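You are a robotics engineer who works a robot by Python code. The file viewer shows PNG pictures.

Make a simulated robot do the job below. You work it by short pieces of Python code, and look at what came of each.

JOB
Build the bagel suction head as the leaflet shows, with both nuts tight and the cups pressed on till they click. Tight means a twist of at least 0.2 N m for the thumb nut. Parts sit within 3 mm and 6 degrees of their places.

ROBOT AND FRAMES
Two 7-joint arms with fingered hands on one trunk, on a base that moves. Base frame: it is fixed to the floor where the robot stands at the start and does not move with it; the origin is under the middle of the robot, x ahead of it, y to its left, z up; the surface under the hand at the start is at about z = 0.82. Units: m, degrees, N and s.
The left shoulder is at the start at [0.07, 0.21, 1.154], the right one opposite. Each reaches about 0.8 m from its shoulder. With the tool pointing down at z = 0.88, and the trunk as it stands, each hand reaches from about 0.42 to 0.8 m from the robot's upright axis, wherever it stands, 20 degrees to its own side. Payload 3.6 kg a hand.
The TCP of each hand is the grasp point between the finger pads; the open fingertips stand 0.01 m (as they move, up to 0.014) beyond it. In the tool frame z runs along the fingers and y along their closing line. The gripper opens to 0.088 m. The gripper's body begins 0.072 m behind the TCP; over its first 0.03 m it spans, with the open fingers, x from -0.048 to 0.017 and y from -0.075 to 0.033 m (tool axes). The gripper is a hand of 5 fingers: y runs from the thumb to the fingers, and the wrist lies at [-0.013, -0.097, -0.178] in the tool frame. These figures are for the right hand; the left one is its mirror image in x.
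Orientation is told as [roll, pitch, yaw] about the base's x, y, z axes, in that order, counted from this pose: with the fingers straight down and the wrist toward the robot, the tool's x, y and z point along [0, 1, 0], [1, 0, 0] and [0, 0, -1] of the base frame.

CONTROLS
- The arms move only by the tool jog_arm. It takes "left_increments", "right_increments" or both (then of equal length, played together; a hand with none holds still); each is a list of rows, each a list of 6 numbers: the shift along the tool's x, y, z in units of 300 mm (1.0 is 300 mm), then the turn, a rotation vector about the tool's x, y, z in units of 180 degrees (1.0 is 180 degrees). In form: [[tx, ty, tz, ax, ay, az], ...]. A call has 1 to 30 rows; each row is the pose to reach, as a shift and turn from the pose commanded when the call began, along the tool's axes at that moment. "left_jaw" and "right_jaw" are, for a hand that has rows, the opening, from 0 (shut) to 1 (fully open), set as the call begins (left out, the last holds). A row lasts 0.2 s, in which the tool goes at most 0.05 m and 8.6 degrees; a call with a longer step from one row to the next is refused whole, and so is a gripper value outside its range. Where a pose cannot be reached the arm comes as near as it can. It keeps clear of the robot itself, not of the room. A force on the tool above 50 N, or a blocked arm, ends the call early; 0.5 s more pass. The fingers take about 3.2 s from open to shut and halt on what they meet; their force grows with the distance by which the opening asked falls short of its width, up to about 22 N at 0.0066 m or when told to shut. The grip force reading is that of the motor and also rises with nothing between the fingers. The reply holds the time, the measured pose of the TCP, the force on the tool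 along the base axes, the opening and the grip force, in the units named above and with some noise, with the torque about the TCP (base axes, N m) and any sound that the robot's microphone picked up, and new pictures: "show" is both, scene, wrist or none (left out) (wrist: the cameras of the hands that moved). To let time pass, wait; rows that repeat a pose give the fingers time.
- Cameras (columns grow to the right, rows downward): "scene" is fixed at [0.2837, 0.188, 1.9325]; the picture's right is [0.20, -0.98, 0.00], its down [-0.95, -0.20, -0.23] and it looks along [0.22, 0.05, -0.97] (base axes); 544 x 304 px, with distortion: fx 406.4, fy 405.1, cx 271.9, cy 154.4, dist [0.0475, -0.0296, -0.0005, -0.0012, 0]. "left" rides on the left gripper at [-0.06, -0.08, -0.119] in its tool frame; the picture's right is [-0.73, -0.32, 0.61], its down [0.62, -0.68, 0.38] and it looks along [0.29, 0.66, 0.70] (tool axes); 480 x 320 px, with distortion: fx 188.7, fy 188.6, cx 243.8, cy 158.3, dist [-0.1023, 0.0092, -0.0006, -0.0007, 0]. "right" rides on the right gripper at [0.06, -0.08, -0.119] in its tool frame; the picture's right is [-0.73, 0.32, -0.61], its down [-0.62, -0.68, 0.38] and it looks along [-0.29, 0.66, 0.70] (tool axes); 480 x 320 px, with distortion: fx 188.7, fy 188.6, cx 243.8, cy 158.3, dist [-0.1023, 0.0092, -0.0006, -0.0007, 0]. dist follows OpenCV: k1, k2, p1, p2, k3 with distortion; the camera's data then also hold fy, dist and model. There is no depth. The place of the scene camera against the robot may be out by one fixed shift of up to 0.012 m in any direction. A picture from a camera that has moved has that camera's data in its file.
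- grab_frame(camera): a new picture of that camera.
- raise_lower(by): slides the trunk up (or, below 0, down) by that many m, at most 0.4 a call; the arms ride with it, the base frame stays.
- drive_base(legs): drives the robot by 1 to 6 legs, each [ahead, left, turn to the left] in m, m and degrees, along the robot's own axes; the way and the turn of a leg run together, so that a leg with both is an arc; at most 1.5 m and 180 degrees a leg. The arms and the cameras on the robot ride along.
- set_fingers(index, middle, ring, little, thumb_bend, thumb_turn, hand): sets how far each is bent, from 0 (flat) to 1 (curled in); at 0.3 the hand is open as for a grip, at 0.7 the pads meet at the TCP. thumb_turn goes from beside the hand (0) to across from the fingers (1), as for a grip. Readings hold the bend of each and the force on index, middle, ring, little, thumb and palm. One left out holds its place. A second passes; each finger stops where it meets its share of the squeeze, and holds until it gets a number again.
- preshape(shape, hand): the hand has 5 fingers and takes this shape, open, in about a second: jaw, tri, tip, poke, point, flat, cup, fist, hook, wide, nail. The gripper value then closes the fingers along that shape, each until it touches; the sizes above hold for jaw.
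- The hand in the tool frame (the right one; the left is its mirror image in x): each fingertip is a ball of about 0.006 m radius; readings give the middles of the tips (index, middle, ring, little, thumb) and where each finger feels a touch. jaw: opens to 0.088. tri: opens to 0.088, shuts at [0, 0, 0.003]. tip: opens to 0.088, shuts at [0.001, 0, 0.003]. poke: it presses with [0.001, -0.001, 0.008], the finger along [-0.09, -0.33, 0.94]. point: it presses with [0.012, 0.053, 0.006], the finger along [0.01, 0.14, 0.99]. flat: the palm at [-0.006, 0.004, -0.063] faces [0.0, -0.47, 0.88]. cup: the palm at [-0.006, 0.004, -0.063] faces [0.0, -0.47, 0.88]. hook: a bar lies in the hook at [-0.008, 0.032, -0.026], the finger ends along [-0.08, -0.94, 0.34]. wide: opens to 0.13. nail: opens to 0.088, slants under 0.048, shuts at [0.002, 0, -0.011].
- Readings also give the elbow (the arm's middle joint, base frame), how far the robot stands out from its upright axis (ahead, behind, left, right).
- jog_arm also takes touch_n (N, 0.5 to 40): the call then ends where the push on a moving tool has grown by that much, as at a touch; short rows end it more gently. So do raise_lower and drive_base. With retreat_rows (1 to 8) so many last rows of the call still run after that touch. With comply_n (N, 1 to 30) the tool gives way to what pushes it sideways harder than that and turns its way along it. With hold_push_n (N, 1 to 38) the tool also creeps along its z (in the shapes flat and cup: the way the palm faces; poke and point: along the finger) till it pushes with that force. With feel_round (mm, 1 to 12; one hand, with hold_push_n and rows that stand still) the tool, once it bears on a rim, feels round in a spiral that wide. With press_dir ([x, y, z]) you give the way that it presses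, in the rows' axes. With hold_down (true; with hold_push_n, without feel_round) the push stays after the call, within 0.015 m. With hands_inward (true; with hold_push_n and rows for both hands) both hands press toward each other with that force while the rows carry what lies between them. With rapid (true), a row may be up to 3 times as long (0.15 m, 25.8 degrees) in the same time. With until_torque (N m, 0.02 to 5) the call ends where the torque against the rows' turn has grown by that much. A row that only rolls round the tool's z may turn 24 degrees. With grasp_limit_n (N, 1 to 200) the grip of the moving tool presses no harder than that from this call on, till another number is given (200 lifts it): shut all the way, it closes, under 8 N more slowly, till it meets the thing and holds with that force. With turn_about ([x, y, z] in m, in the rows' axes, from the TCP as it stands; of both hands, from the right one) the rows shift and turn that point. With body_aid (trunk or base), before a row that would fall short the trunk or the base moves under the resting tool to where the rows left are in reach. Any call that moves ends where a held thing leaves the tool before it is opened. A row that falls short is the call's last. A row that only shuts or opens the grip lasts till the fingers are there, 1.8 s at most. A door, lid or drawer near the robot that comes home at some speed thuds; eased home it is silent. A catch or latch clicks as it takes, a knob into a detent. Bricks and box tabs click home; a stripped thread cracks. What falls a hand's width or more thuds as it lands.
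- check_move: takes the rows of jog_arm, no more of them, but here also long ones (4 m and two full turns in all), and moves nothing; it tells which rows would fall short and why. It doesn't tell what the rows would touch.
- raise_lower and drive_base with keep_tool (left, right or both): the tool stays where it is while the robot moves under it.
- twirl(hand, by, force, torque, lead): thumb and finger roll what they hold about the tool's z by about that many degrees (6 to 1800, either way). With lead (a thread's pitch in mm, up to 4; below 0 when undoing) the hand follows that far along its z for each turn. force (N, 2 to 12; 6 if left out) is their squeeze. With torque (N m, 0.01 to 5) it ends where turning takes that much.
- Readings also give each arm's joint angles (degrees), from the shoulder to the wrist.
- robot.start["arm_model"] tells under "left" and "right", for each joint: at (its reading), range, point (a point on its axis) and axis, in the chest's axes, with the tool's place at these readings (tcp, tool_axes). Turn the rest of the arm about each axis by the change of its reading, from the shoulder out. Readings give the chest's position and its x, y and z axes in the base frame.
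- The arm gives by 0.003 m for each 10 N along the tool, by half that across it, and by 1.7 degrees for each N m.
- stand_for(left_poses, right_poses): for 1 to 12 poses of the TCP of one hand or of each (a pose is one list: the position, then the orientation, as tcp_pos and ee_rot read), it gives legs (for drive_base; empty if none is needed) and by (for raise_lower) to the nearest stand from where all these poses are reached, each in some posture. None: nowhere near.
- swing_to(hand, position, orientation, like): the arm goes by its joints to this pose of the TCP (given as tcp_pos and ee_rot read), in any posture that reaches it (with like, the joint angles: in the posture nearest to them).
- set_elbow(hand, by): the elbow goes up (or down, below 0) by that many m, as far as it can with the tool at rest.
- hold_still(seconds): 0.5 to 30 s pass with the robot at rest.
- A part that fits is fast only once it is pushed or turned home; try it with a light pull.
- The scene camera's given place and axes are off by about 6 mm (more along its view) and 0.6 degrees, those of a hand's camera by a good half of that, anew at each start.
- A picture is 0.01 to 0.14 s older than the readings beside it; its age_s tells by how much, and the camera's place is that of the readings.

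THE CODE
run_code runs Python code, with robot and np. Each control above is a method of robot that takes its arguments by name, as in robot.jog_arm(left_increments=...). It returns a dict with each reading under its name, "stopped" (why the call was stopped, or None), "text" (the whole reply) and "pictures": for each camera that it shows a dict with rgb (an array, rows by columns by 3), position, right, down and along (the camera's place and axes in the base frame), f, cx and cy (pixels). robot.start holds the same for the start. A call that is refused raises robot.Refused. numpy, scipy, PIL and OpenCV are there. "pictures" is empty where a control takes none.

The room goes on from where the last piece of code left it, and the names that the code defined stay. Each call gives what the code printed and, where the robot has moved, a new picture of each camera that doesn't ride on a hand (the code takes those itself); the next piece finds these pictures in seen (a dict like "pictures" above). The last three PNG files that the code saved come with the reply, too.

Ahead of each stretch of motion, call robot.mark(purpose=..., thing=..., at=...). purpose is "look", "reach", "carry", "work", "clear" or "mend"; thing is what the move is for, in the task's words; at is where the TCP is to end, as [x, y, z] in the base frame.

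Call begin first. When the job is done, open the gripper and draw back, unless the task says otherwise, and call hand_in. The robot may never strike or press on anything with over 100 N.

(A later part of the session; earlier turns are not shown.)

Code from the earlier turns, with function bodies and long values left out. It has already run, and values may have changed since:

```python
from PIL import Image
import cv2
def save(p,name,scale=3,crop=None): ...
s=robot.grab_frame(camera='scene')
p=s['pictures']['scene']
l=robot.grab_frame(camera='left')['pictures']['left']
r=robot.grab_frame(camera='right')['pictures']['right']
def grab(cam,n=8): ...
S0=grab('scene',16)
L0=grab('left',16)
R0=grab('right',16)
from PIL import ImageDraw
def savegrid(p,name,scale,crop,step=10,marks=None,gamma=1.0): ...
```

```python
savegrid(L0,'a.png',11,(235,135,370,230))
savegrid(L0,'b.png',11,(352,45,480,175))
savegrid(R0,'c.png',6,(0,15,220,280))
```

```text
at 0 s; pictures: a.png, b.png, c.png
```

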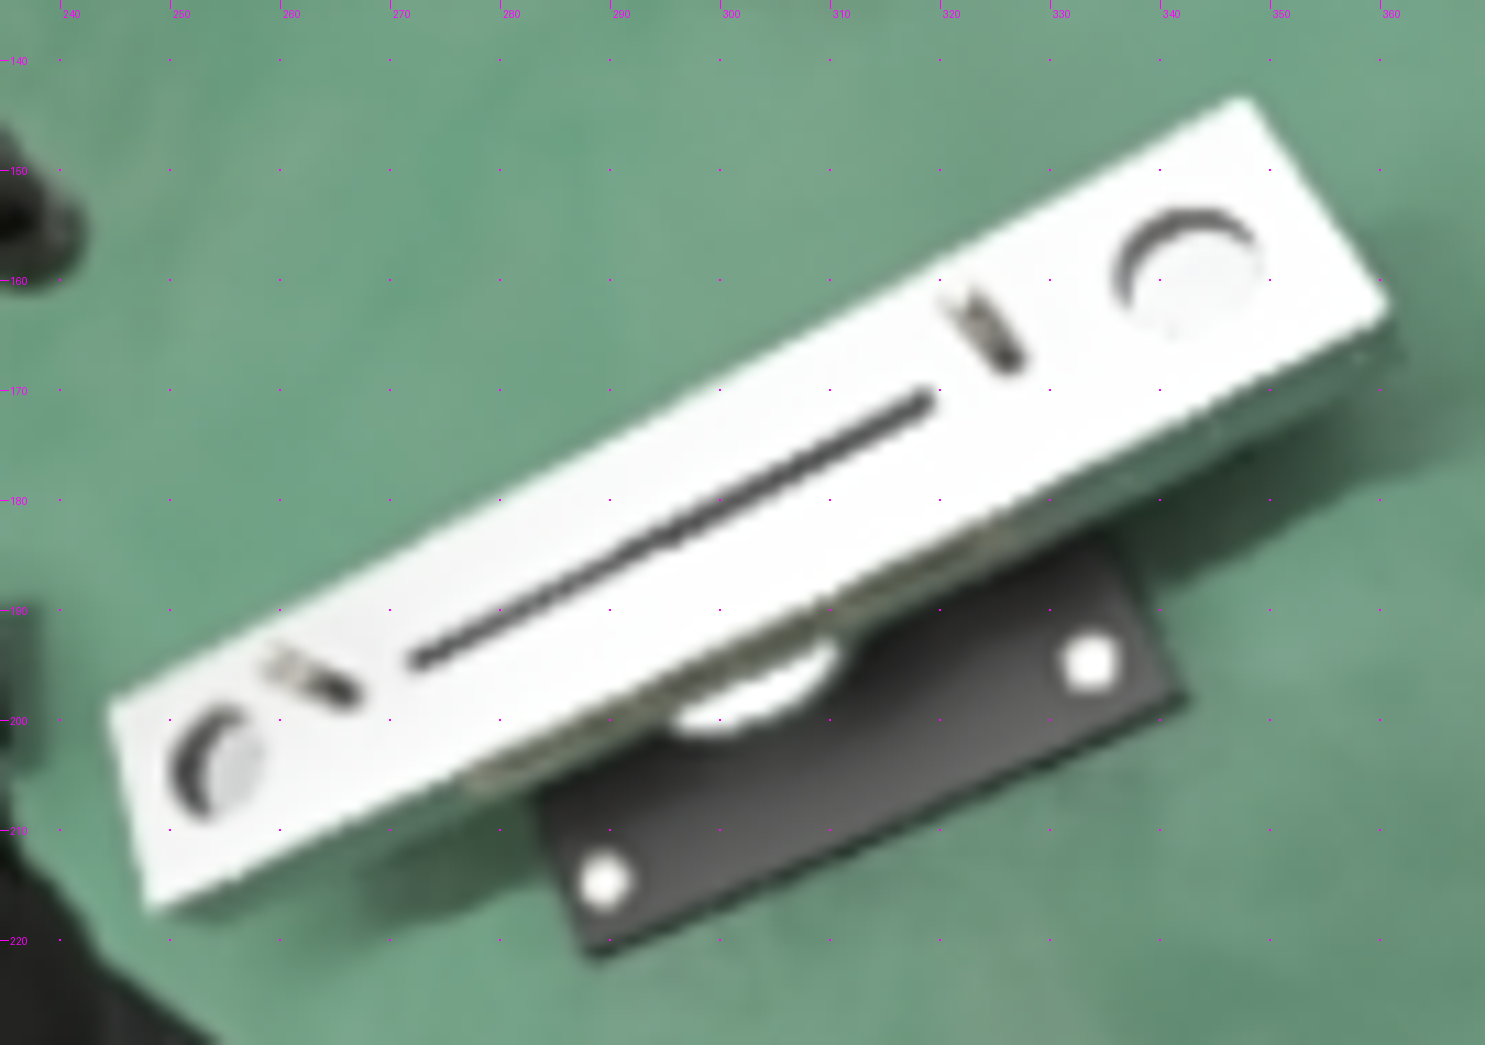

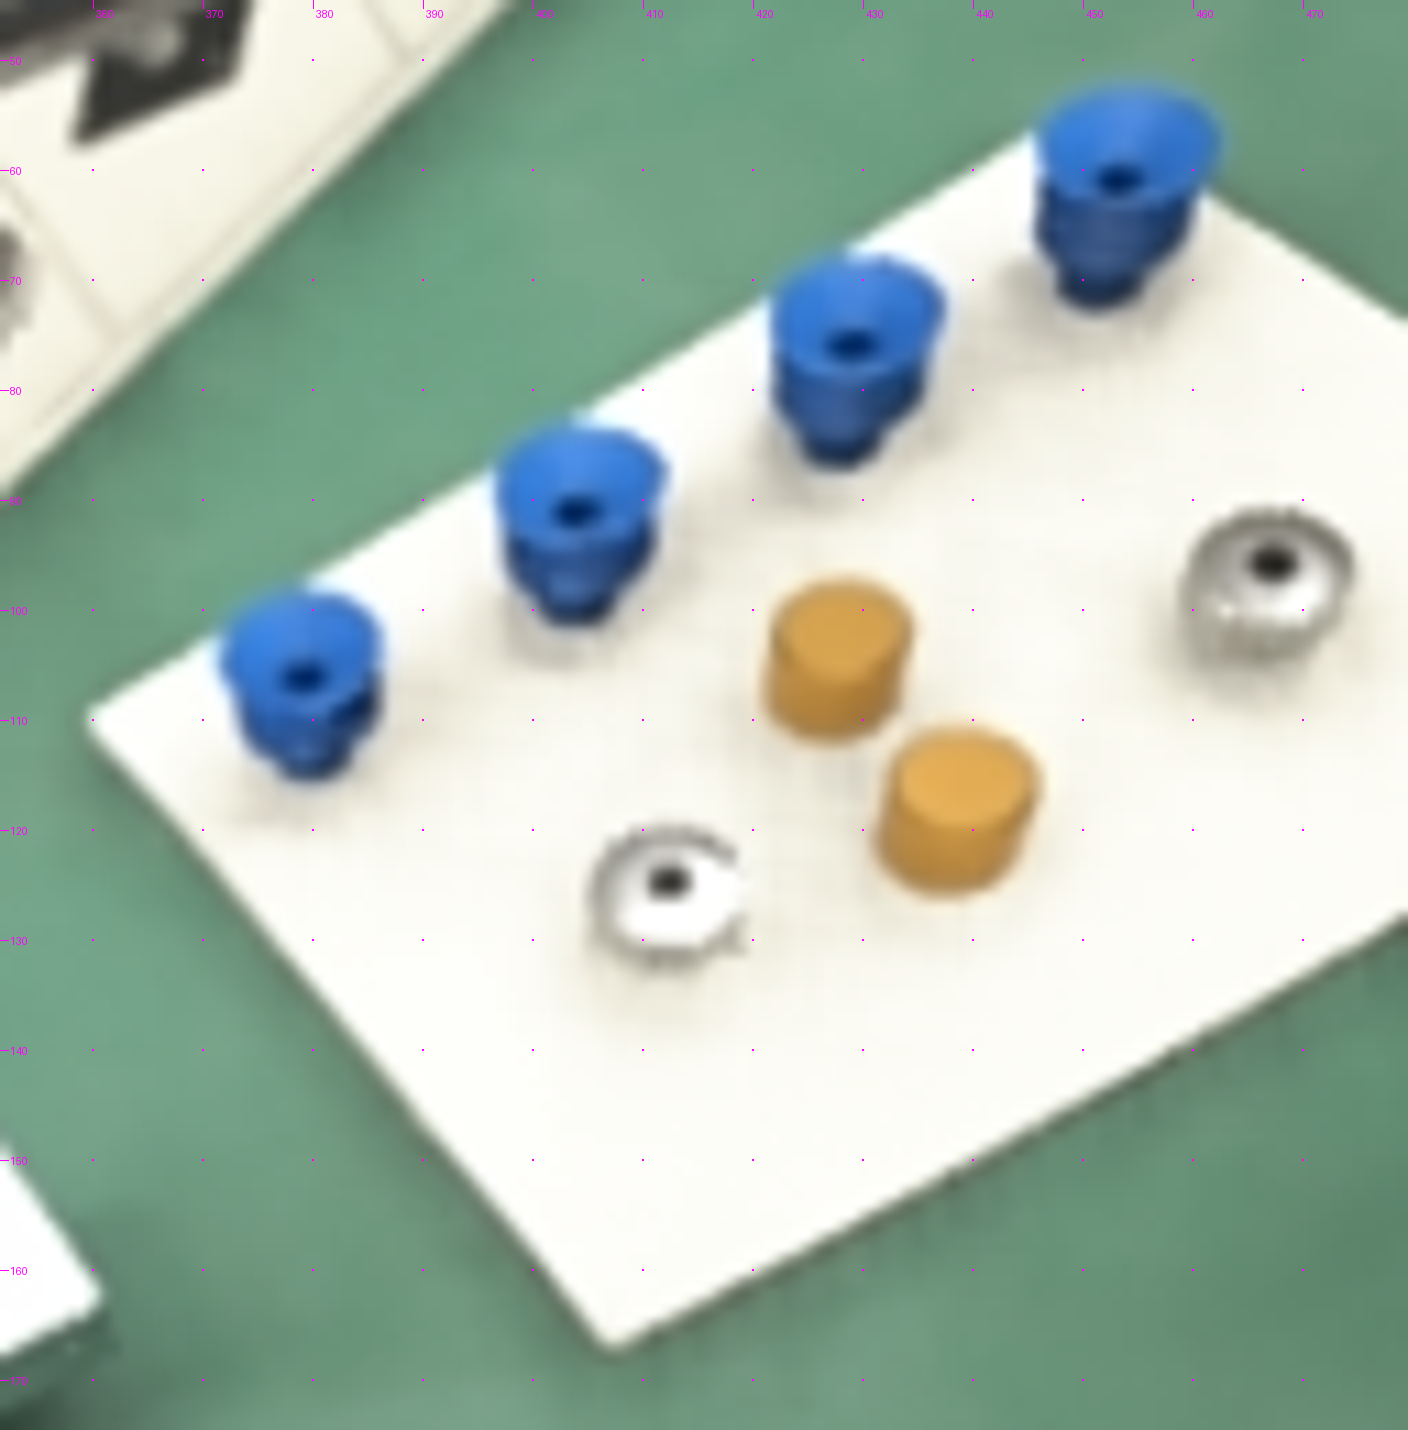

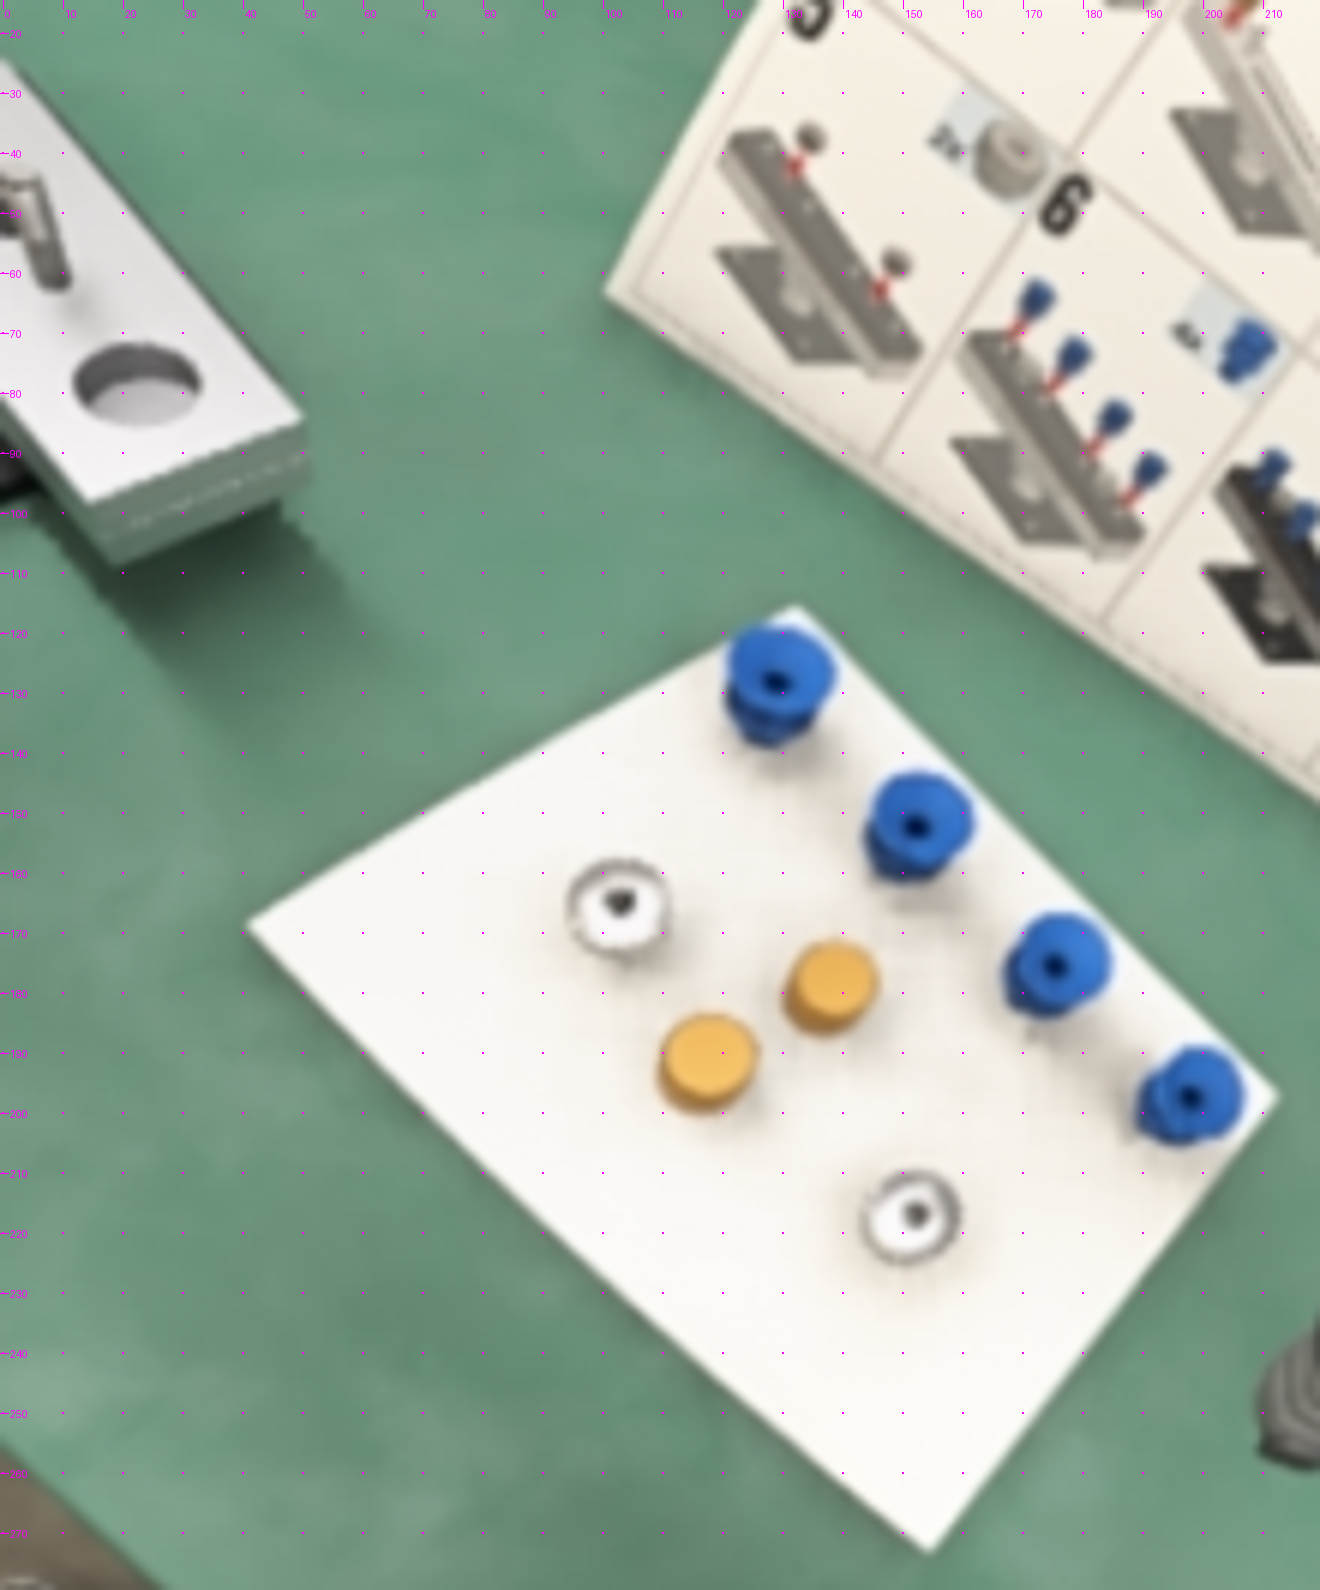

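```python
from scipy.spatial.transform import Rotation as Rot
from scipy.optimize import least_squares
np.set_printoptions(precision=4,suppress=True,linewidth=160)
CAL={'scene':np.zeros(6),'left':np.zeros(6),'right':np.zeros(6)}
def camRT(p,cal=None):
    c=(cal or CAL)[p['cam']]
    R=np.array([p['right'],p['down'],p['along']]).T
    U,_,Vt=np.linalg.svd(R);R=U@Vt
    t=np.array(p['position'])+R@c[:3]
    return R@Rot.from_rotvec(c[3:]).as_matrix(),t
def Kof(p): return np.array([[p['f'],0,p['cx']],[0,p['fy'],p['cy']],[0,0,1.]])
def proj(p,X,cal=None):
    R,t=camRT(p,cal);X=np.atleast_2d(X).astype(float)
    c=(X-t)@R; x=c[:,0]/c[:,2];y=c[:,1]/c[:,2]
    k1,k2,p1,p2,k3=p['dist'];r2=x*x+y*y;rad=1+k1*r2+k2*r2*r2+k3*r2**3
    xd=x*rad+2*p1*x*y+p2*(r2+2*x*x);yd=y*rad+p1*(r2+2*y*y)+2*p2*x*y
    return np.stack([p['f']*xd+p['cx'],p['fy']*yd+p['cy']],1)
def ray(p,uv,cal=None):
    R,t=camRT(p,cal)
    n=cv2.undistortPointsIter(np.array(uv,float).reshape(-1,1,2),Kof(p),np.array(p['dist']),None,None,(3,100,1e-10)).reshape(-1,2)
    d=np.c_[n,np.ones(len(n))]@R.T
    return t,d/np.linalg.norm(d,axis=1)[:,None]
def onz(p,uv,z):
    t,d=ray(p,uv); return (t+d*((z-t[2])/d[:,2])[:,None]).squeeze()
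def tri(lst):
    A=np.zeros((3,3));b=np.zeros(3)
    for p,uv in lst:
        t,d=ray(p,uv);d=d[0];M=np.eye(3)-np.outer(d,d);A+=M;b+=M@t
    return np.linalg.solve(A,b)
S0['cam']='scene';L0['cam']='left';R0['cam']='right'
_g=grab
def grab(cam,n=8):
    p=_g(cam,n);p['cam']=cam;return p
V={'S0':S0,'L0':L0,'R0':R0}
OBS=[]
def add(view,crop,scale,d,sig=0.4):
    global OBS
    for k,(X,Y) in d.items():
        OBS=[o for o in OBS if not(o[0]==view and o[1]==k)]
        OBS.append((view,k,np.array([X/scale+crop[0]-.5,Y/scale+crop[1]-.5]),sig))
add('S0',(305,105),12,dict(tTL=(358,98),tTR=(1348,460),tBR=(1113,1190),tBL=(92,802),c1=(444,263),c2=(694,355),c3=(950,450),c4=(1206,544),n1=(435,608),n2=(927,816),f1=(703,590),f2=(625,735)),0.3)
add('L0',(352,45),11,dict(tTL=(83,715),tBL=(610,1355),c1=(304,677),c2=(576,511),c3=(852,345),c4=(1119,180),n1=(669,881),n2=(1272,563),f1=(842,628),f2=(965,777)))
add('R0',(0,15),6,dict(tTL=(796,603),tTR=(1281,1097),tBR=(929,1555),tBL=(245,924),c1=(776,682),c2=(916,827),c3=(1055,966),c4=(1191,1097),n1=(620,902),n2=(917,1214),f1=(836,979),f2=(711,1055),bFR=(305,417),bNR=(90,503),pR=(137,384),sRb=(55,279)))
add('L0',(235,135),11,dict(bFR=(1244,92),bNR=(1393,308),bNL=(148,914),bFL=(106,706),pR=(1188,272),pL=(217,762),sRb=(1010,360),sLb=(346,695),boltR=(1089,662),boltL=(604,880),slotR=(933,398),slotL=(409,666)))
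add('S0',(190,85),12,dict(bFR=(1306,552),bNR=(1226,760),bNL=(68,323),bFL=(162,123),boltR=(872,751),slotR=(942,528)),0.3)
PT={}
def ba(verbose=True,extra=None):
    global CAL
    names=sorted({o[1] for o in OBS if sum(q[1]==o[1] for q in OBS)>1})
    X0=[tri([(V[o[0]],o[2]) for o in OBS if o[1]==n]) for n in names]
    cams=['scene','left','right']
    sig={'scene':[.008,.008,.012]+[np.radians(.5)]*3,'left':[.003]*3+[np.radians(.3)]*3,'right':[.003]*3+[np.radians(.3)]*3}
    byv={}
    for o in OBS:
        if o[1] in names: byv.setdefault(o[0],[]).append(o)
    def f(x):
        cal={c:x[6*i:6*i+6] for i,c in enumerate(cams)};X=x[18:].reshape(-1,3)
        r=[]
        for v,os_ in byv.items():
            uv=proj(V[v],X[[names.index(o[1]) for o in os_]],cal)
            r.append(((uv-np.array([o[2] for o in os_]))/np.array([o[3] for o in os_])[:,None]).ravel())
        for c in cams:r.append(cal[c]/sig[c])
        if extra: r.append(extra(cal,dict(zip(names,X))))
        return np.concatenate(r)
    x0=np.r_[np.concatenate([CAL[c] for c in cams]),np.ravel(X0)]
    s=least_squares(f,x0,x_scale=1e-3,loss='soft_l1',f_scale=2)
    CAL={c:s.x[6*i:6*i+6] for i,c in enumerate(cams)}
    sd=np.sqrt(np.diag(np.linalg.inv(s.jac.T@s.jac)))
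    for i,n in enumerate(names):
        PT[n]=s.x[18+3*i:21+3*i]
        if verbose: print(n,PT[n],'sd',(sd[18+3*i:21+3*i]*1000).round(1),' '.join('%s%s'%(o[0],(proj(V[o[0]],PT[n])[0]-o[2]).round(1)) for o in OBS if o[1]==n))
    for i,c in enumerate(cams): print(c,(CAL[c][:3]*1000).round(1),np.degrees(CAL[c][3:]).round(2),'sd',(sd[6*i:6*i+3]*1000).round(1),np.degrees(sd[6*i+3:6*i+6]).round(2))
ba()
```

```text
bFL [0.652  0.4546 0.8813] sd [4.6 5.2 7.1] L0[-0.   0.1] S0[ 0.1 -0. ]
bFR [0.6051 0.1802 0.8822] sd [3.4 2.8 5.2] R0[ 0.  -0.1] L0[0.2 0.1] S0[-0.1 -0.1]
bNL [0.6011 0.4639 0.8809] sd [4.1 5.4 7.3] L0[-0.   0.1] S0[ 0.1 -0.1]
bNR [0.5546 0.1883 0.8813] sd [3.  2.8 5.1] R0[-0.1  0.1] L0[ 0.1 -0. ] S0[-0.  -0.1]
boltR [0.5548 0.2702 0.8203] sd [ 4.9  3.5 14. ] L0[ 0.1 -0.1] S0[-0.1 -0. ]
c1 [0.6534 0.0639 0.8404] sd [3.9 2.9 5.9] S0[-0.1  0.1] L0[-0.1 -0.1] R0[0.1 0. ]
c2 [0.6437 0.0031 0.8394] sd [3.9 3.1 6. ] S0[-0.  0.] L0[0.1 0.1] R0[ 0.1 -0.1]
c3 [ 0.6335 -0.058   0.8387] sd [3.9 3.5 6.3] S0[-0.1 -0.1] L0[ 0.  -0.1] R0[0.  0.1]
c4 [ 0.6239 -0.1192  0.8376] sd [3.9 4.1 6.6] S0[ 0.  -0.1] L0[-0.  -0.1] R0[-0.2  0.2]
f1 [ 0.591  -0.0088  0.8325] sd [3.4 3.1 6.1] S0[-0.  -0.2] L0[0.1 0. ] R0[-0.1  0.1]
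f2 [0.5531 0.0034 0.8331] sd [3.1 3.  5.9] S0[ 0.  -0.1] L0[0.1 0. ] R0[-0.  0.]
n1 [0.5744 0.0501 0.8289] sd [3.2 2.9 5.9] S0[0.1 0.1] L0[-0.   0.1] R0[ 0.  -0.1]
n2 [ 0.5495 -0.0684  0.8269] sd [3.2 3.6 6.4] S0[0.  0.1] L0[-0.1 -0. ] R0[ 0. -0.]
pR [0.5836 0.2101 0.8811] sd [3.2 2.9 5.2] R0[-0.   0.1] L0[-0.1 -0.1]
sRb [0.5899 0.2452 0.8823] sd [3.3 3.2 5.3] R0[-0.  0.] L0[-0. -0.]
slotR [0.5948 0.2611 0.8785] sd [4.2 3.2 8.1] L0[-0.  0.] S0[0. 0.]
tBL [0.5166 0.1182 0.8088] sd [2.9 2.8 6.1] S0[0.1 0.3] L0[-0.2 -0.1] R0[ 0.  -0.1]
tBR [ 0.4754 -0.1257  0.8127] sd [ 3.   4.6 10.6] S0[0. 0.] R0[-0. -0.]
tTL [0.6994 0.0878 0.8114] sd [4.5 2.9 6.4] S0[-0.1  0.2] L0[-0.1 -0. ] R0[ 0.3 -0.1]
tTR [ 0.6599 -0.1578  0.8074] sd [ 5.3  5.1 10. ] S0[0. 0.] R0[-0.1 -0. ]
scene [ 0.4 -5.9  2. ] [-0.24  0.08 -0.11] sd [5.7 6.  8.8] [0.31 0.29 0.24]
left [-1.4 -1.5 -0.9] [ 0.03 -0.19 -0.55] sd [2.6 2.6 2.4] [0.25 0.27 0.27]
right [-1.9  2.   0.3] [-0.18  0.    0.3 ] sd [2.6 2.7 2.5] [0.27 0.26 0.26]
at 0 s; pictures: none, as the robot has not moved
```

```python
def px(crop,scale,XY): return np.array(XY,float)/scale+np.array(crop)-.5
c=(78,25)
for z in (0.83,0.84,0.85):
    g=onz(S0,px(c,12,[(166,519),(1228,925),(1140,1126),(66,712),(352,705),(942,929),(213,653),(1080,979)]),z)
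    print(z,g,'L',np.linalg.norm(g[0]-g[1]),np.linalg.norm(g[2]-g[3]),'W',np.linalg.norm(g[1]-g[2]),'holes',np.linalg.norm(g[4]-g[5]),np.linalg.norm(g[6]-g[7]))
    g=onz(S0,px(c,12,[(357,108),(1405,497),(1320,685),(266,287),(543,287),(1128,503),(388,208),(662,311),(977,429),(1254,531)]),z+.008)
    print(z,g,'L',np.linalg.norm(g[0]-g[1]),np.linalg.norm(g[2]-g[3]),'W',np.linalg.norm(g[1]-g[2]),'holes',np.linalg.norm(g[4]-g[5]))
print('edge',onz(S0,[(13,99),(225,181),(458,270)],0.81))
print('leaflet',onz(S0,[(293,88),(441,102)],0.81))
print('base front',onz(S0,[(270,267),(340,277)],0.3))
print('leaflet top', tri([(L0,(230,48)),(S0,(301,0))]))
ps=np.array([robot.grab_frame(camera='right')['pictures']['right']['position'] for _ in range(6)]);print(ps)
print(robot.grab_frame(camera='right')['text'])
yaw=-9.4
print(robot.stand_for(left_poses=[[0.603,0.322,0.89,0,0,yaw],[0.66,0.68,0.84,0,0,yaw],[0.77,0.66,0.845,0,0,yaw]],right_poses=[[0.624,-0.119,0.83,0,0,yaw],[0.62,0.435,0.89,0,0,yaw],[0.553,0,0.82,0,0,yaw]]))
```

```text
0.83 [[0.6831 0.8013 0.83  ]
 [0.6357 0.5272 0.83  ]
 [0.5828 0.5348 0.83  ]
 [0.6305 0.8096 0.83  ]
 [0.6463 0.7444 0.83  ]
 [0.6207 0.593  0.83  ]
 [0.6522 0.7803 0.83  ]
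 [0.6153 0.5579 0.83  ]] L 0.27811980015112464 0.27890546295604995 W 0.05344313986345991 holes 0.15361740297342302 0.22540276264627526
0.83 [[0.7937 0.7835 0.838 ]
 [0.7478 0.5105 0.838 ]
 [0.6965 0.5185 0.838 ]
 [0.7433 0.7912 0.838 ]
 [0.7574 0.7266 0.838 ]
 [0.7324 0.575  0.838 ]
 [0.7696 0.7687 0.838 ]
 [0.7574 0.6971 0.838 ]
 [0.7435 0.6152 0.838 ]
 [0.7317 0.5437 0.838 ]] L 0.2768915402201577 0.2766984591486149 W 0.051909288226308865 holes 0.15373333439434866
0.84 [[0.6795 0.7957 0.84  ]
 [0.6325 0.5241 0.84  ]
 [0.5801 0.5316 0.84  ]
 [0.6274 0.804  0.84  ]
 [0.6431 0.7394 0.84  ]
 [0.6177 0.5893 0.84  ]
 [0.6489 0.7749 0.84  ]
 [0.6123 0.5546 0.84  ]] L 0.2755958688136708 0.27637440174516414 W 0.05295814449311937 holes 0.15222332827204532 0.22335723731552742
0.84 [[0.7891 0.7781 0.848 ]
 [0.7436 0.5075 0.848 ]
 [0.6928 0.5155 0.848 ]
 [0.7392 0.7857 0.848 ]
 [0.7531 0.7217 0.848 ]
 [0.7284 0.5714 0.848 ]
 [0.7652 0.7634 0.848 ]
 [0.7531 0.6924 0.848 ]
 [0.7393 0.6113 0.848 ]
 [0.7277 0.5404 0.848 ]] L 0.2743603791288081 0.2741690630779496 W 0.05143476751493718 holes 0.15232800494963894
0.85 [[0.676  0.7901 0.85  ]
 [0.6294 0.5211 0.85  ]
 [0.5775 0.5285 0.85  ]
 [0.6243 0.7983 0.85  ]
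 [0.6399 0.7343 0.85  ]
 [0.6147 0.5856 0.85  ]
 [0.6456 0.7695 0.85  ]
 [0.6094 0.5512 0.85  ]] L 0.2730719374762168 0.27384334053427806 W 0.05247314912277883 holes 0.15082925357066754 0.22131171198477964
0.85 [[0.7845 0.7727 0.858 ]
 [0.7394 0.5046 0.858 ]
 [0.6891 0.5125 0.858 ]
 [0.735  0.7802 0.858 ]
 [0.7489 0.7168 0.858 ]
 [0.7243 0.5679 0.858 ]
 [0.7609 0.7581 0.858 ]
 [0.7488 0.6878 0.858 ]
 [0.7352 0.6074 0.858 ]
 [0.7236 0.5372 0.858 ]] L 0.2718292180374587 0.27163966700728415 W 0.0509602468035654 holes 0.15092267550492935
edge [[ 0.5503  1.      0.81  ]
 [ 0.4405  0.3516  0.81  ]
 [ 0.335  -0.3053  0.81  ]]
leaflet [[ 0.7512  0.2194  0.81  ]
 [ 0.7951 -0.2092  0.81  ]]
base front [[ 0.2169  0.178   0.3   ]
 [ 0.2358 -0.0926  0.3   ]]
leaflet top [0.8492 0.2358 1.0949]
[[ 0.4644 -0.0288  1.1864]
 [ 0.4644 -0.0288  1.1864]
 [ 0.4644 -0.0288  1.1864]
 [ 0.4644 -0.0288  1.1864]
 [ 0.4644 -0.0288  1.1864]
 [ 0.4644 -0.0288  1.1864]]
taken
{'stopped': None, 'text': 'legs: [[0.225, 0.3, 0.0]]\nby: 0.1', 'legs': [[0.225, 0.3, 0.0]], 'by': 0.1, 'pictures': {}}
at 0 s; pictures: scene
```

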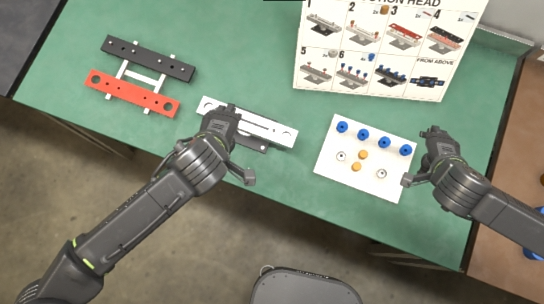

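```python
AM=robot.start['arm_model']
def rod(a,th):
    K=np.array([[0,-a[2],a[1]],[a[2],0,-a[0]],[-a[1],a[0],0]]);return np.eye(3)+np.sin(th)*K+(1-np.cos(th))*K@K
AX={h:np.array(AM[h]['axis'])/np.linalg.norm(AM[h]['axis'],axis=1)[:,None] for h in AM}
PP={h:np.array(AM[h]['point']) for h in AM}
def fk(h,q,jac=False):
    m=AM[h];R=np.eye(3);t=np.zeros(3);ax=[];pt=[]
    for i in range(7):
        a=AX[h][i];p=PP[h][i]
        ax.append(R@a);pt.append(R@p+t)
        Ri=rod(a,np.radians(q[i]-m['at'][i]));t=t+R@(p-Ri@p);R=R@Ri
    P=R@np.array(m['tcp'])+t;Rt=R@np.array(m['tool_axes']).T
    if jac:
        ax=np.array(ax);pt=np.array(pt)
        return P,Rt,np.r_[np.cross(ax,P-pt).T,ax.T],pt
    return P,Rt
RD=np.array([[0,1,0],[1,0,0],[0,0,-1.]]).T
def Rof(e): return Rot.from_euler('xyz',e,degrees=True).as_matrix()@RD
def eof(R): return Rot.from_matrix(R@RD.T).as_euler('xyz',degrees=True)
def ik(h,P,Rt,q0=None,it=120):
    rg=np.array(AM[h]['range']);q=np.array(AM[h]['at'] if q0 is None else q0,float)
    for k in range(it):
        p,R,J,pt=fk(h,q,True)
        e=np.r_[P-p,Rot.from_matrix(Rt@R.T).as_rotvec()*.3];J=J.copy();J[3:]*=.3
        Jp=J.T@np.linalg.inv(J@J.T+1e-4*np.eye(6))
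        g=(np.exp(-(q-rg[:,0])/12)-np.exp(-(rg[:,1]-q)/12))*.3*(k<it-10)
        dq=Jp@e+(np.eye(7)-Jp@J)@g
        dq*=min(1,.25/np.abs(dq).max())
        q=np.clip(q+np.degrees(dq),rg[:,0],rg[:,1])
    return q,np.linalg.norm(e),np.minimum(q-rg[:,0],rg[:,1]-q).min(),pt[3]
def test(stand,poses,pr=False):
    x,y,hd,dz=stand;Rb=Rot.from_euler('z',hd,degrees=True).as_matrix();c=np.array([x,y,1.153+dz]);out=[]
    for h,n,P,yw in poses:
        q,e,m,el=ik(h,Rb.T@(np.array(P)-c),Rb.T@Rof([0,0,yw]),it=50)
        out.append(m if e<2e-3 else -e*1000)
        if pr:print(h,n,q.round(0),round(e,4),round(m),el.round(2))
    return np.array(out)
yw=-9.5
poses=[('left','gasket',(0.633,0.668,0.83),yw),('left','plate',(0.745,0.651,0.835),yw),('left','mid',(0.603,0.322,0.89),yw),('left','midup',(0.603,0.322,0.95),yw),
('right','c4',(0.624,-0.119,0.83),yw),('right','c1',(0.653,0.064,0.83),yw),('right','f2',(0.553,0.003,0.825),50),('right','pL',(0.622,0.434,0.895),yw),('right','pLup',(0.622,0.434,0.96),yw),('right','pR',(0.584,0.21,0.895),yw),('right','pRup',(0.584,0.21,0.96),yw)]
for st in [(0.12,0.3,-9.5,0),(0.15,0.3,-9.5,0),(0.15,0.35,-9.5,0),(0.15,0.35,-9.5,0.08),(0.15,0.38,-9.5,0.05),(0.15,0.3,0,0),(0.15,0.3,0,0.08),(0.18,0.33,0,0.05),(0.19,0.36,-9.5,0.08),(0.225,0.3,0,0.1)]:
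    print(st,test(st,poses).round(0))
```

```text
(0.12, 0.3, -9.5, 0) [  37.    3.  -28.    0.   36.   26. -187.    1.    1.   18.   20.]
(0.15, 0.3, -9.5, 0) [  32.    8.  -29.    0.   32.   23. -172.    1.    1.   17.   20.]
(0.15, 0.35, -9.5, 0) [  26.    7. -101.  -51.   36.   24. -248.    8.    9.   16.   16.]
(0.15, 0.35, -9.5, 0.08) [  35. -100. -186. -121.   32.   14. -291.    8.    8.   14.   15.]
(0.15, 0.38, -9.5, 0.05) [   6.  -42. -190. -134.   32.   19. -312.   12.   12.   14.   16.]
(0.15, 0.3, 0, 0) [  12.  -16. -116.  -67.   29.   19. -171.    9.    9.   13.   12.]
(0.15, 0.3, 0, 0.08) [ -63. -173. -199. -135.   16.    8. -194.    8.    8.   10.   12.]
(0.18, 0.33, 0, 0.05) [   3.  -78. -204. -148.   21.    8. -248.   11.   11.    7.    5.]
(0.19, 0.36, -9.5, 0.08) [  27.  -60. -208. -144.   28.    9. -299.    7.    8.   10.   11.]
(0.225, 0.3, 0, 0.1) [  35. -124. -235. -164.   -6.  -23.    0.    4.    4.    3.    4.]
at 0 s; pictures: none, as the robot has not moved
```

```python
import time
seeds={'left':[[-12,119,29,115,98,-61,42],[106,36,-93,107,-110,70,-106],[106,50,-93,107,70,-70,74]],'right':[[106,36,-93,107,-110,70,-106],[106,50,-93,107,70,-70,74],[-12,119,29,115,-82,61,-138]]}
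def test2(stand,poses,pr=False):
    x,y,hd,dz=stand;Rb=Rot.from_euler('z',hd,degrees=True).as_matrix();c=np.array([x,y,1.153+dz]);out=[]
    for h,n,P,yw in poses:
        o=[]
        for s in seeds[h]:
            q,e,m,el=ik(h,Rb.T@(np.array(P)-c),Rb.T@Rof([0,0,yw]),q0=s,it=50)
            o.append(m if e<2e-3 else -e*1000)
            if pr:print(h,n,q.round(0),round(e,4),round(m),el.round(2))
        out.append(o)
    return np.array(out).T
t0=time.time()
print([p[1] for p in poses])
for st in [(0.12,0.3,-9.5,0),(0.15,0.33,-9.5,0),(0.15,0.33,-9.5,-0.06),(0.12,0.36,-9.5,0),(0.12,0.36,-9.5,-0.06),(0.15,0.33,-9.5,0.08),(0.13,0.3,0,0),(0.13,0.3,0,-0.06)]:
    print(st);print(test2(st,poses).round(0))
test2((0.15,0.33,-9.5,0),poses,True)
print(time.time()-t0)
```

```text
['gasket', 'plate', 'mid', 'midup', 'c4', 'c1', 'f2', 'pL', 'pLup', 'pR', 'pRup']
(0.12, 0.3, -9.5, 0)
[[  37.    3.  -28.    0.   36.   26. -187.    1.    1.   18.   20.]
 [  27.   14.   16.   18.   40.   25.   40.    1.    1.   17.   20.]
 [  37.   47.   16.   17.    0. -100. -320. -448. -415. -150. -104.]]
(0.15, 0.33, -9.5, 0)
[[  28.    7.  -73.  -20.   37.   23. -220.    5.    6.   16.   18.]
 [  28.   28.   15.   16.   42.   25.   36.    5.    6.   15.   18.]
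 [  28.   46.   15.   16.    4.  -45. -347. -402. -364.  -99.  -47.]]
(0.15, 0.33, -9.5, -0.06)
[[  23.   19.  -20.  -12.   36.   23. -199.    6.    7.   18.   18.]
 [  23.   23.   16.   16.   35.   22.   32.    6.    7.   18.   18.]
 [  23.   38.   16.   16.   15.    3. -247. -366. -340.  -50.  -32.]]
(0.12, 0.36, -9.5, 0)
[[  19.    3. -114.  -66.   30.   28. -266.   10.   10.   17.   19.]
 [  30.   31.   18.   19.   45.   29.   42.   10.   10.   17.   19.]
 [  31.   45.   17.   19.    1.  -52. -412. -372. -339.  -71.  -20.]]
(0.12, 0.36, -9.5, -0.06)
[[  26.   12.  -66.  -41.   26.   27. -240.   10.   11.   19.   20.]
 [  26.   26.   19.   20.   38.   26.   36.   10.   11.   19.   20.]
 [  26.   37.   19.   20.   10.    2. -331. -341. -317.  -21.  -13.]]
(0.15, 0.33, -9.5, 0.08)
[[  37. -104. -163.  -94.   27.   13. -260.    5.    5.   14.   15.]
 [  12.   37.   13.   15.   45.   29.   45.    5.    5.   12.   15.]
 [  37.   45.   12.   14. -132. -164.  -93. -459. -411. -182. -113.]]
(0.13, 0.3, 0, 0)
[[   9.  -53. -120.  -72.   32.   21. -180.    9.   10.   13.   16.]
 [  27.   13.   20.   22.   40.   21.   31.    9.   10.   13.   15.]
 [  41.   47.   19.   21.   11.   -6. -221. -363. -327.  -60.  -16.]]
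(0.13, 0.3, 0, -0.06)
[[  22.    4.  -72.  -44.   33.   19. -167.   10.   10.   16.   17.]
 [  21.   11.   22.   23.   33.   19.   26.   10.   10.   15.   17.]
 [  36.   40.   21.   23.   27.    7. -174. -329. -303.  -17.  -10.]]
left gasket [-30.  72.  13. 116.  51. -47.  29.] 0.0 28 [ 0.05  0.5  -0.09]
left gasket [  73.   92. -103.  116. -133.   33. -133.] 0.0 28 [ 0.08  0.52 -0.01]
left gasket [  73.   92. -102.  116.   47.  -33.   48.] 0.0 28 [ 0.08  0.52 -0.01]
left plate [-59. 125.  13.  94.  51. -11.  74.] 0.0 7 [0.24 0.46 0.07]
left plate [  82.   74. -106.   94. -117.   34. -144.] 0.0 28 [ 0.18  0.5  -0.02]
left plate [  77.   74. -100.   94.   63.  -35.   35.] 0.0 46 [ 0.18  0.5  -0.03]
left mid [-66. 147.  52. 127.  46. -66. 116.] 0.0729 0 [0.32 0.36 0.09]
left mid [ 110.   25. -129.  126. -133.   66.  -64.] 0.0 15 [0.34 0.32 0.08]
left mid [ 109.   26. -128.  126.   47.  -66.  115.] 0.0 15 [0.34 0.32 0.08]
left midup [-66. 147.  60. 128.  57. -70. 107.] 0.0202 0 [0.32 0.36 0.1 ]
left midup [ 121.   26. -128.  128. -122.   63.  -68.] 0.0 16 [0.32 0.32 0.13]
left midup [ 121.   26. -127.  128.   58.  -64.  111.] 0.0 16 [0.32 0.33 0.13]
right c4 [  80.   69. -104.   98. -127.   38. -131.] 0.0 37 [ 0.2  -0.49 -0.03]
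right c4 [  78.   69. -101.   98.   53.  -39.   48.] 0.0 42 [ 0.2  -0.49 -0.03]
right c4 [ -62.  129.   19.   98. -139.   18.  -93.] 0.0 4 [ 0.26 -0.44  0.07]
right c1 [  86.   47. -113.  107. -141.   55.  -97.] 0.0 23 [ 0.3  -0.42 -0.03]
right c1 [  84.   47. -110.  107.   39.  -56.   82.] 0.0 25 [ 0.29 -0.42 -0.03]
right c1 [ -66.  147.   32.  107. -142.   39.  -69.] 0.0451 0 [ 0.32 -0.37  0.09]
right f2 [  60.   70.  -81.  106.  -85.   41. -172.] 0.2195 0 [ 0.18 -0.49 -0.06]
right f2 [  75.   71. -101.  108.   99.  -35.  -35.] 0.0 36 [ 0.19 -0.49 -0.04]
right f2 [ -66.  107.   61.  107.  -55.   35. -172.] 0.3475 0 [ 0.18 -0.5   0.03]
right pL [ 104.  -18. -118.   85. -111.   69.  -68.] 0.0 5 [ 0.35 -0.09  0.06]
right pL [ 104.  -18. -117.   85.   68.  -70.  112.] 0.0 5 [ 0.35 -0.09  0.05]
right pL [ -66.  147.   67.  115. -122.   81.  -47.] 0.4019 0 [ 0.32 -0.36  0.1 ]
right pLup [ 116.  -17. -116.   87. -100.   68.  -71.] 0.0 6 [ 0.33 -0.09  0.11]
right pLup [ 116.  -17. -116.   87.   80.  -68.  109.] 0.0 6 [ 0.33 -0.09  0.11]
right pLup [ -66.  147.   73.  113. -115.   81.  -55.] 0.3639 0 [ 0.32 -0.35  0.1 ]
right pR [ 112.   20. -129.  124. -130.   65.  -61.] 0.0 16 [ 0.35 -0.29  0.09]
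right pR [ 111.   20. -128.  124.   50.  -66.  118.] 0.0 15 [ 0.35 -0.3   0.09]
right pR [ -66.  147.   55.  126. -132.   69.  -64.] 0.0987 0 [ 0.32 -0.36  0.1 ]
right pRup [ 123.   21. -127.  126. -118.   62.  -67.] 0.0 18 [ 0.32 -0.3   0.15]
right pRup [ 123.   21. -127.  126.   62.  -63.  113.] 0.0 18 [ 0.32 -0.3   0.15]
right pRup [ -66.  147.   64.  127. -121.   73.  -73.] 0.0466 0 [ 0.32 -0.36  0.1 ]
3.818730592727661
at 0 s; pictures: none, as the robot has not moved
```

```python
ST={}
def upd(r,pr=True,h=None):
    ST.update({k:v for k,v in r.items() if k!='pictures'})
    if pr:
        std=('time','left_','right_','trunk','robot x','stands','chest')
        ex=[l for l in r['text'].split('\n') if not l.startswith(std)]
        print('t',r.get('time'),'stopped:',r['stopped'],'|',' ; '.join(ex))
        for hh in ([h] if h else ['left','right']):
            if hh+'_tcp_pos' in r:
                print(' ',hh,r[hh+'_tcp_pos'],r[hh+'_ee_rot'],'F',r[hh+'_force'],'T',r[hh+'_torque'],'w',r[hh+'_gripper_width'],'gf',r[hh+'_gripper_force'],'ff',r[hh+'_finger forces'],'q',r[hh+'_joint angles'])
    return r
robot.mark(purpose='reach',thing='filter',at=[0.64,0.18,1.068])
r=upd(robot.drive_base(legs=[[0.09,0.369,-9.5]]))
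print(r['text'])
S1=grab('scene',12);L1=grab('left',12);R1=grab('right',12);V.update(S1=S1,L1=L1,R1=R1)
save(S1,'a.png',3);save(L1,'b.png',3);save(R1,'c.png',3)
```

```text
t 2.9 stopped: None | 
  left [0.6451, 0.5833, 1.1426] [-0.2, 0.1, -9.6] F [-0.4, -0.3, 1.0] T [0.02, 0.02, -0.03] w 0.0875 gf 0.0 ff [0.1, 0.1, 0.1, 0.0, 0.0, 0.1] q [-12.1, 119.3, 28.9, 115.4, 98.1, -60.8, 42.4]
  right [0.6429, 0.1823, 1.0667] [-0.1, 0.2, -9.6] F [0.3, -0.3, 0.3] T [-0.01, -0.02, -0.01] w 0.0877 gf 0.1 ff [0.1, 0.0, 0.0, 0.1, 0.0, 0.0] q [106.2, 36.2, -92.8, 107.5, -110.8, 81.0, -106.6]
time: 2.9
left_tcp_pos: [0.6451, 0.5833, 1.1426]
left_ee_rot: [-0.2, 0.1, -9.6]
left_force: [-0.4, -0.3, 1.0]
left_torque: [0.02, 0.02, -0.03]
left_gripper_width: 0.0875
left_gripper_force: 0.0
left_shape: jaw
left_bend: [0.3, 0.3, 0.3, 0.3, 0.3, 0.97]
left_finger forces: [0.1, 0.1, 0.1, 0.0, 0.0, 0.1]
left_fingertips: [[-0.0054, 0.0493, 0.0023], [0.0085, 0.0497, 0.0031], [0.022, 0.0504, -0.0005], [0.0362, 0.0481, -0.0155], [-0.0001, -0.05, 0.0015]]
left_joint angles: [-12.1, 119.3, 28.9, 115.4, 98.1, -60.8, 42.4]
left_elbow: [0.3247, 0.7998, 1.3041]
right_tcp_pos: [0.6429, 0.1823, 1.0667]
right_ee_rot: [-0.1, 0.2, -9.6]
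right_force: [0.3, -0.3, 0.3]
right_torque: [-0.01, -0.02, -0.01]
right_gripper_width: 0.0877
right_gripper_force: 0.1
right_shape: jaw
right_bend: [0.3, 0.3, 0.3, 0.3, 0.3, 0.97]
right_finger forces: [0.1, 0.0, 0.0, 0.1, 0.0, 0.0]
right_fingertips: [[0.0052, 0.049, 0.0014], [-0.0097, 0.0494, 0.0037], [-0.0234, 0.05, -0.0007], [-0.0373, 0.0478, -0.0159], [-0.0001, -0.0502, 0.0008]]
right_joint angles: [106.2, 36.2, -92.8, 107.5, -110.8, 81.0, -106.6]
right_elbow: [0.3798, -0.0565, 1.2248]
trunk travel left (down, up): [-0.689, 0.251]
robot x, y, heading: [0.1204, 0.3578, -9.6]
stands out: [0.608, 0.267, 0.551, 0.427]
chest position: [0.1236, 0.3603, 1.1531]
chest axes: [[0.9861, -0.1663, -0.0028], [0.1663, 0.9861, -0.0016], [0.003, 0.0011, 1.0]]
at 3 s; pictures: scene, a.png, b.png, c.png
```

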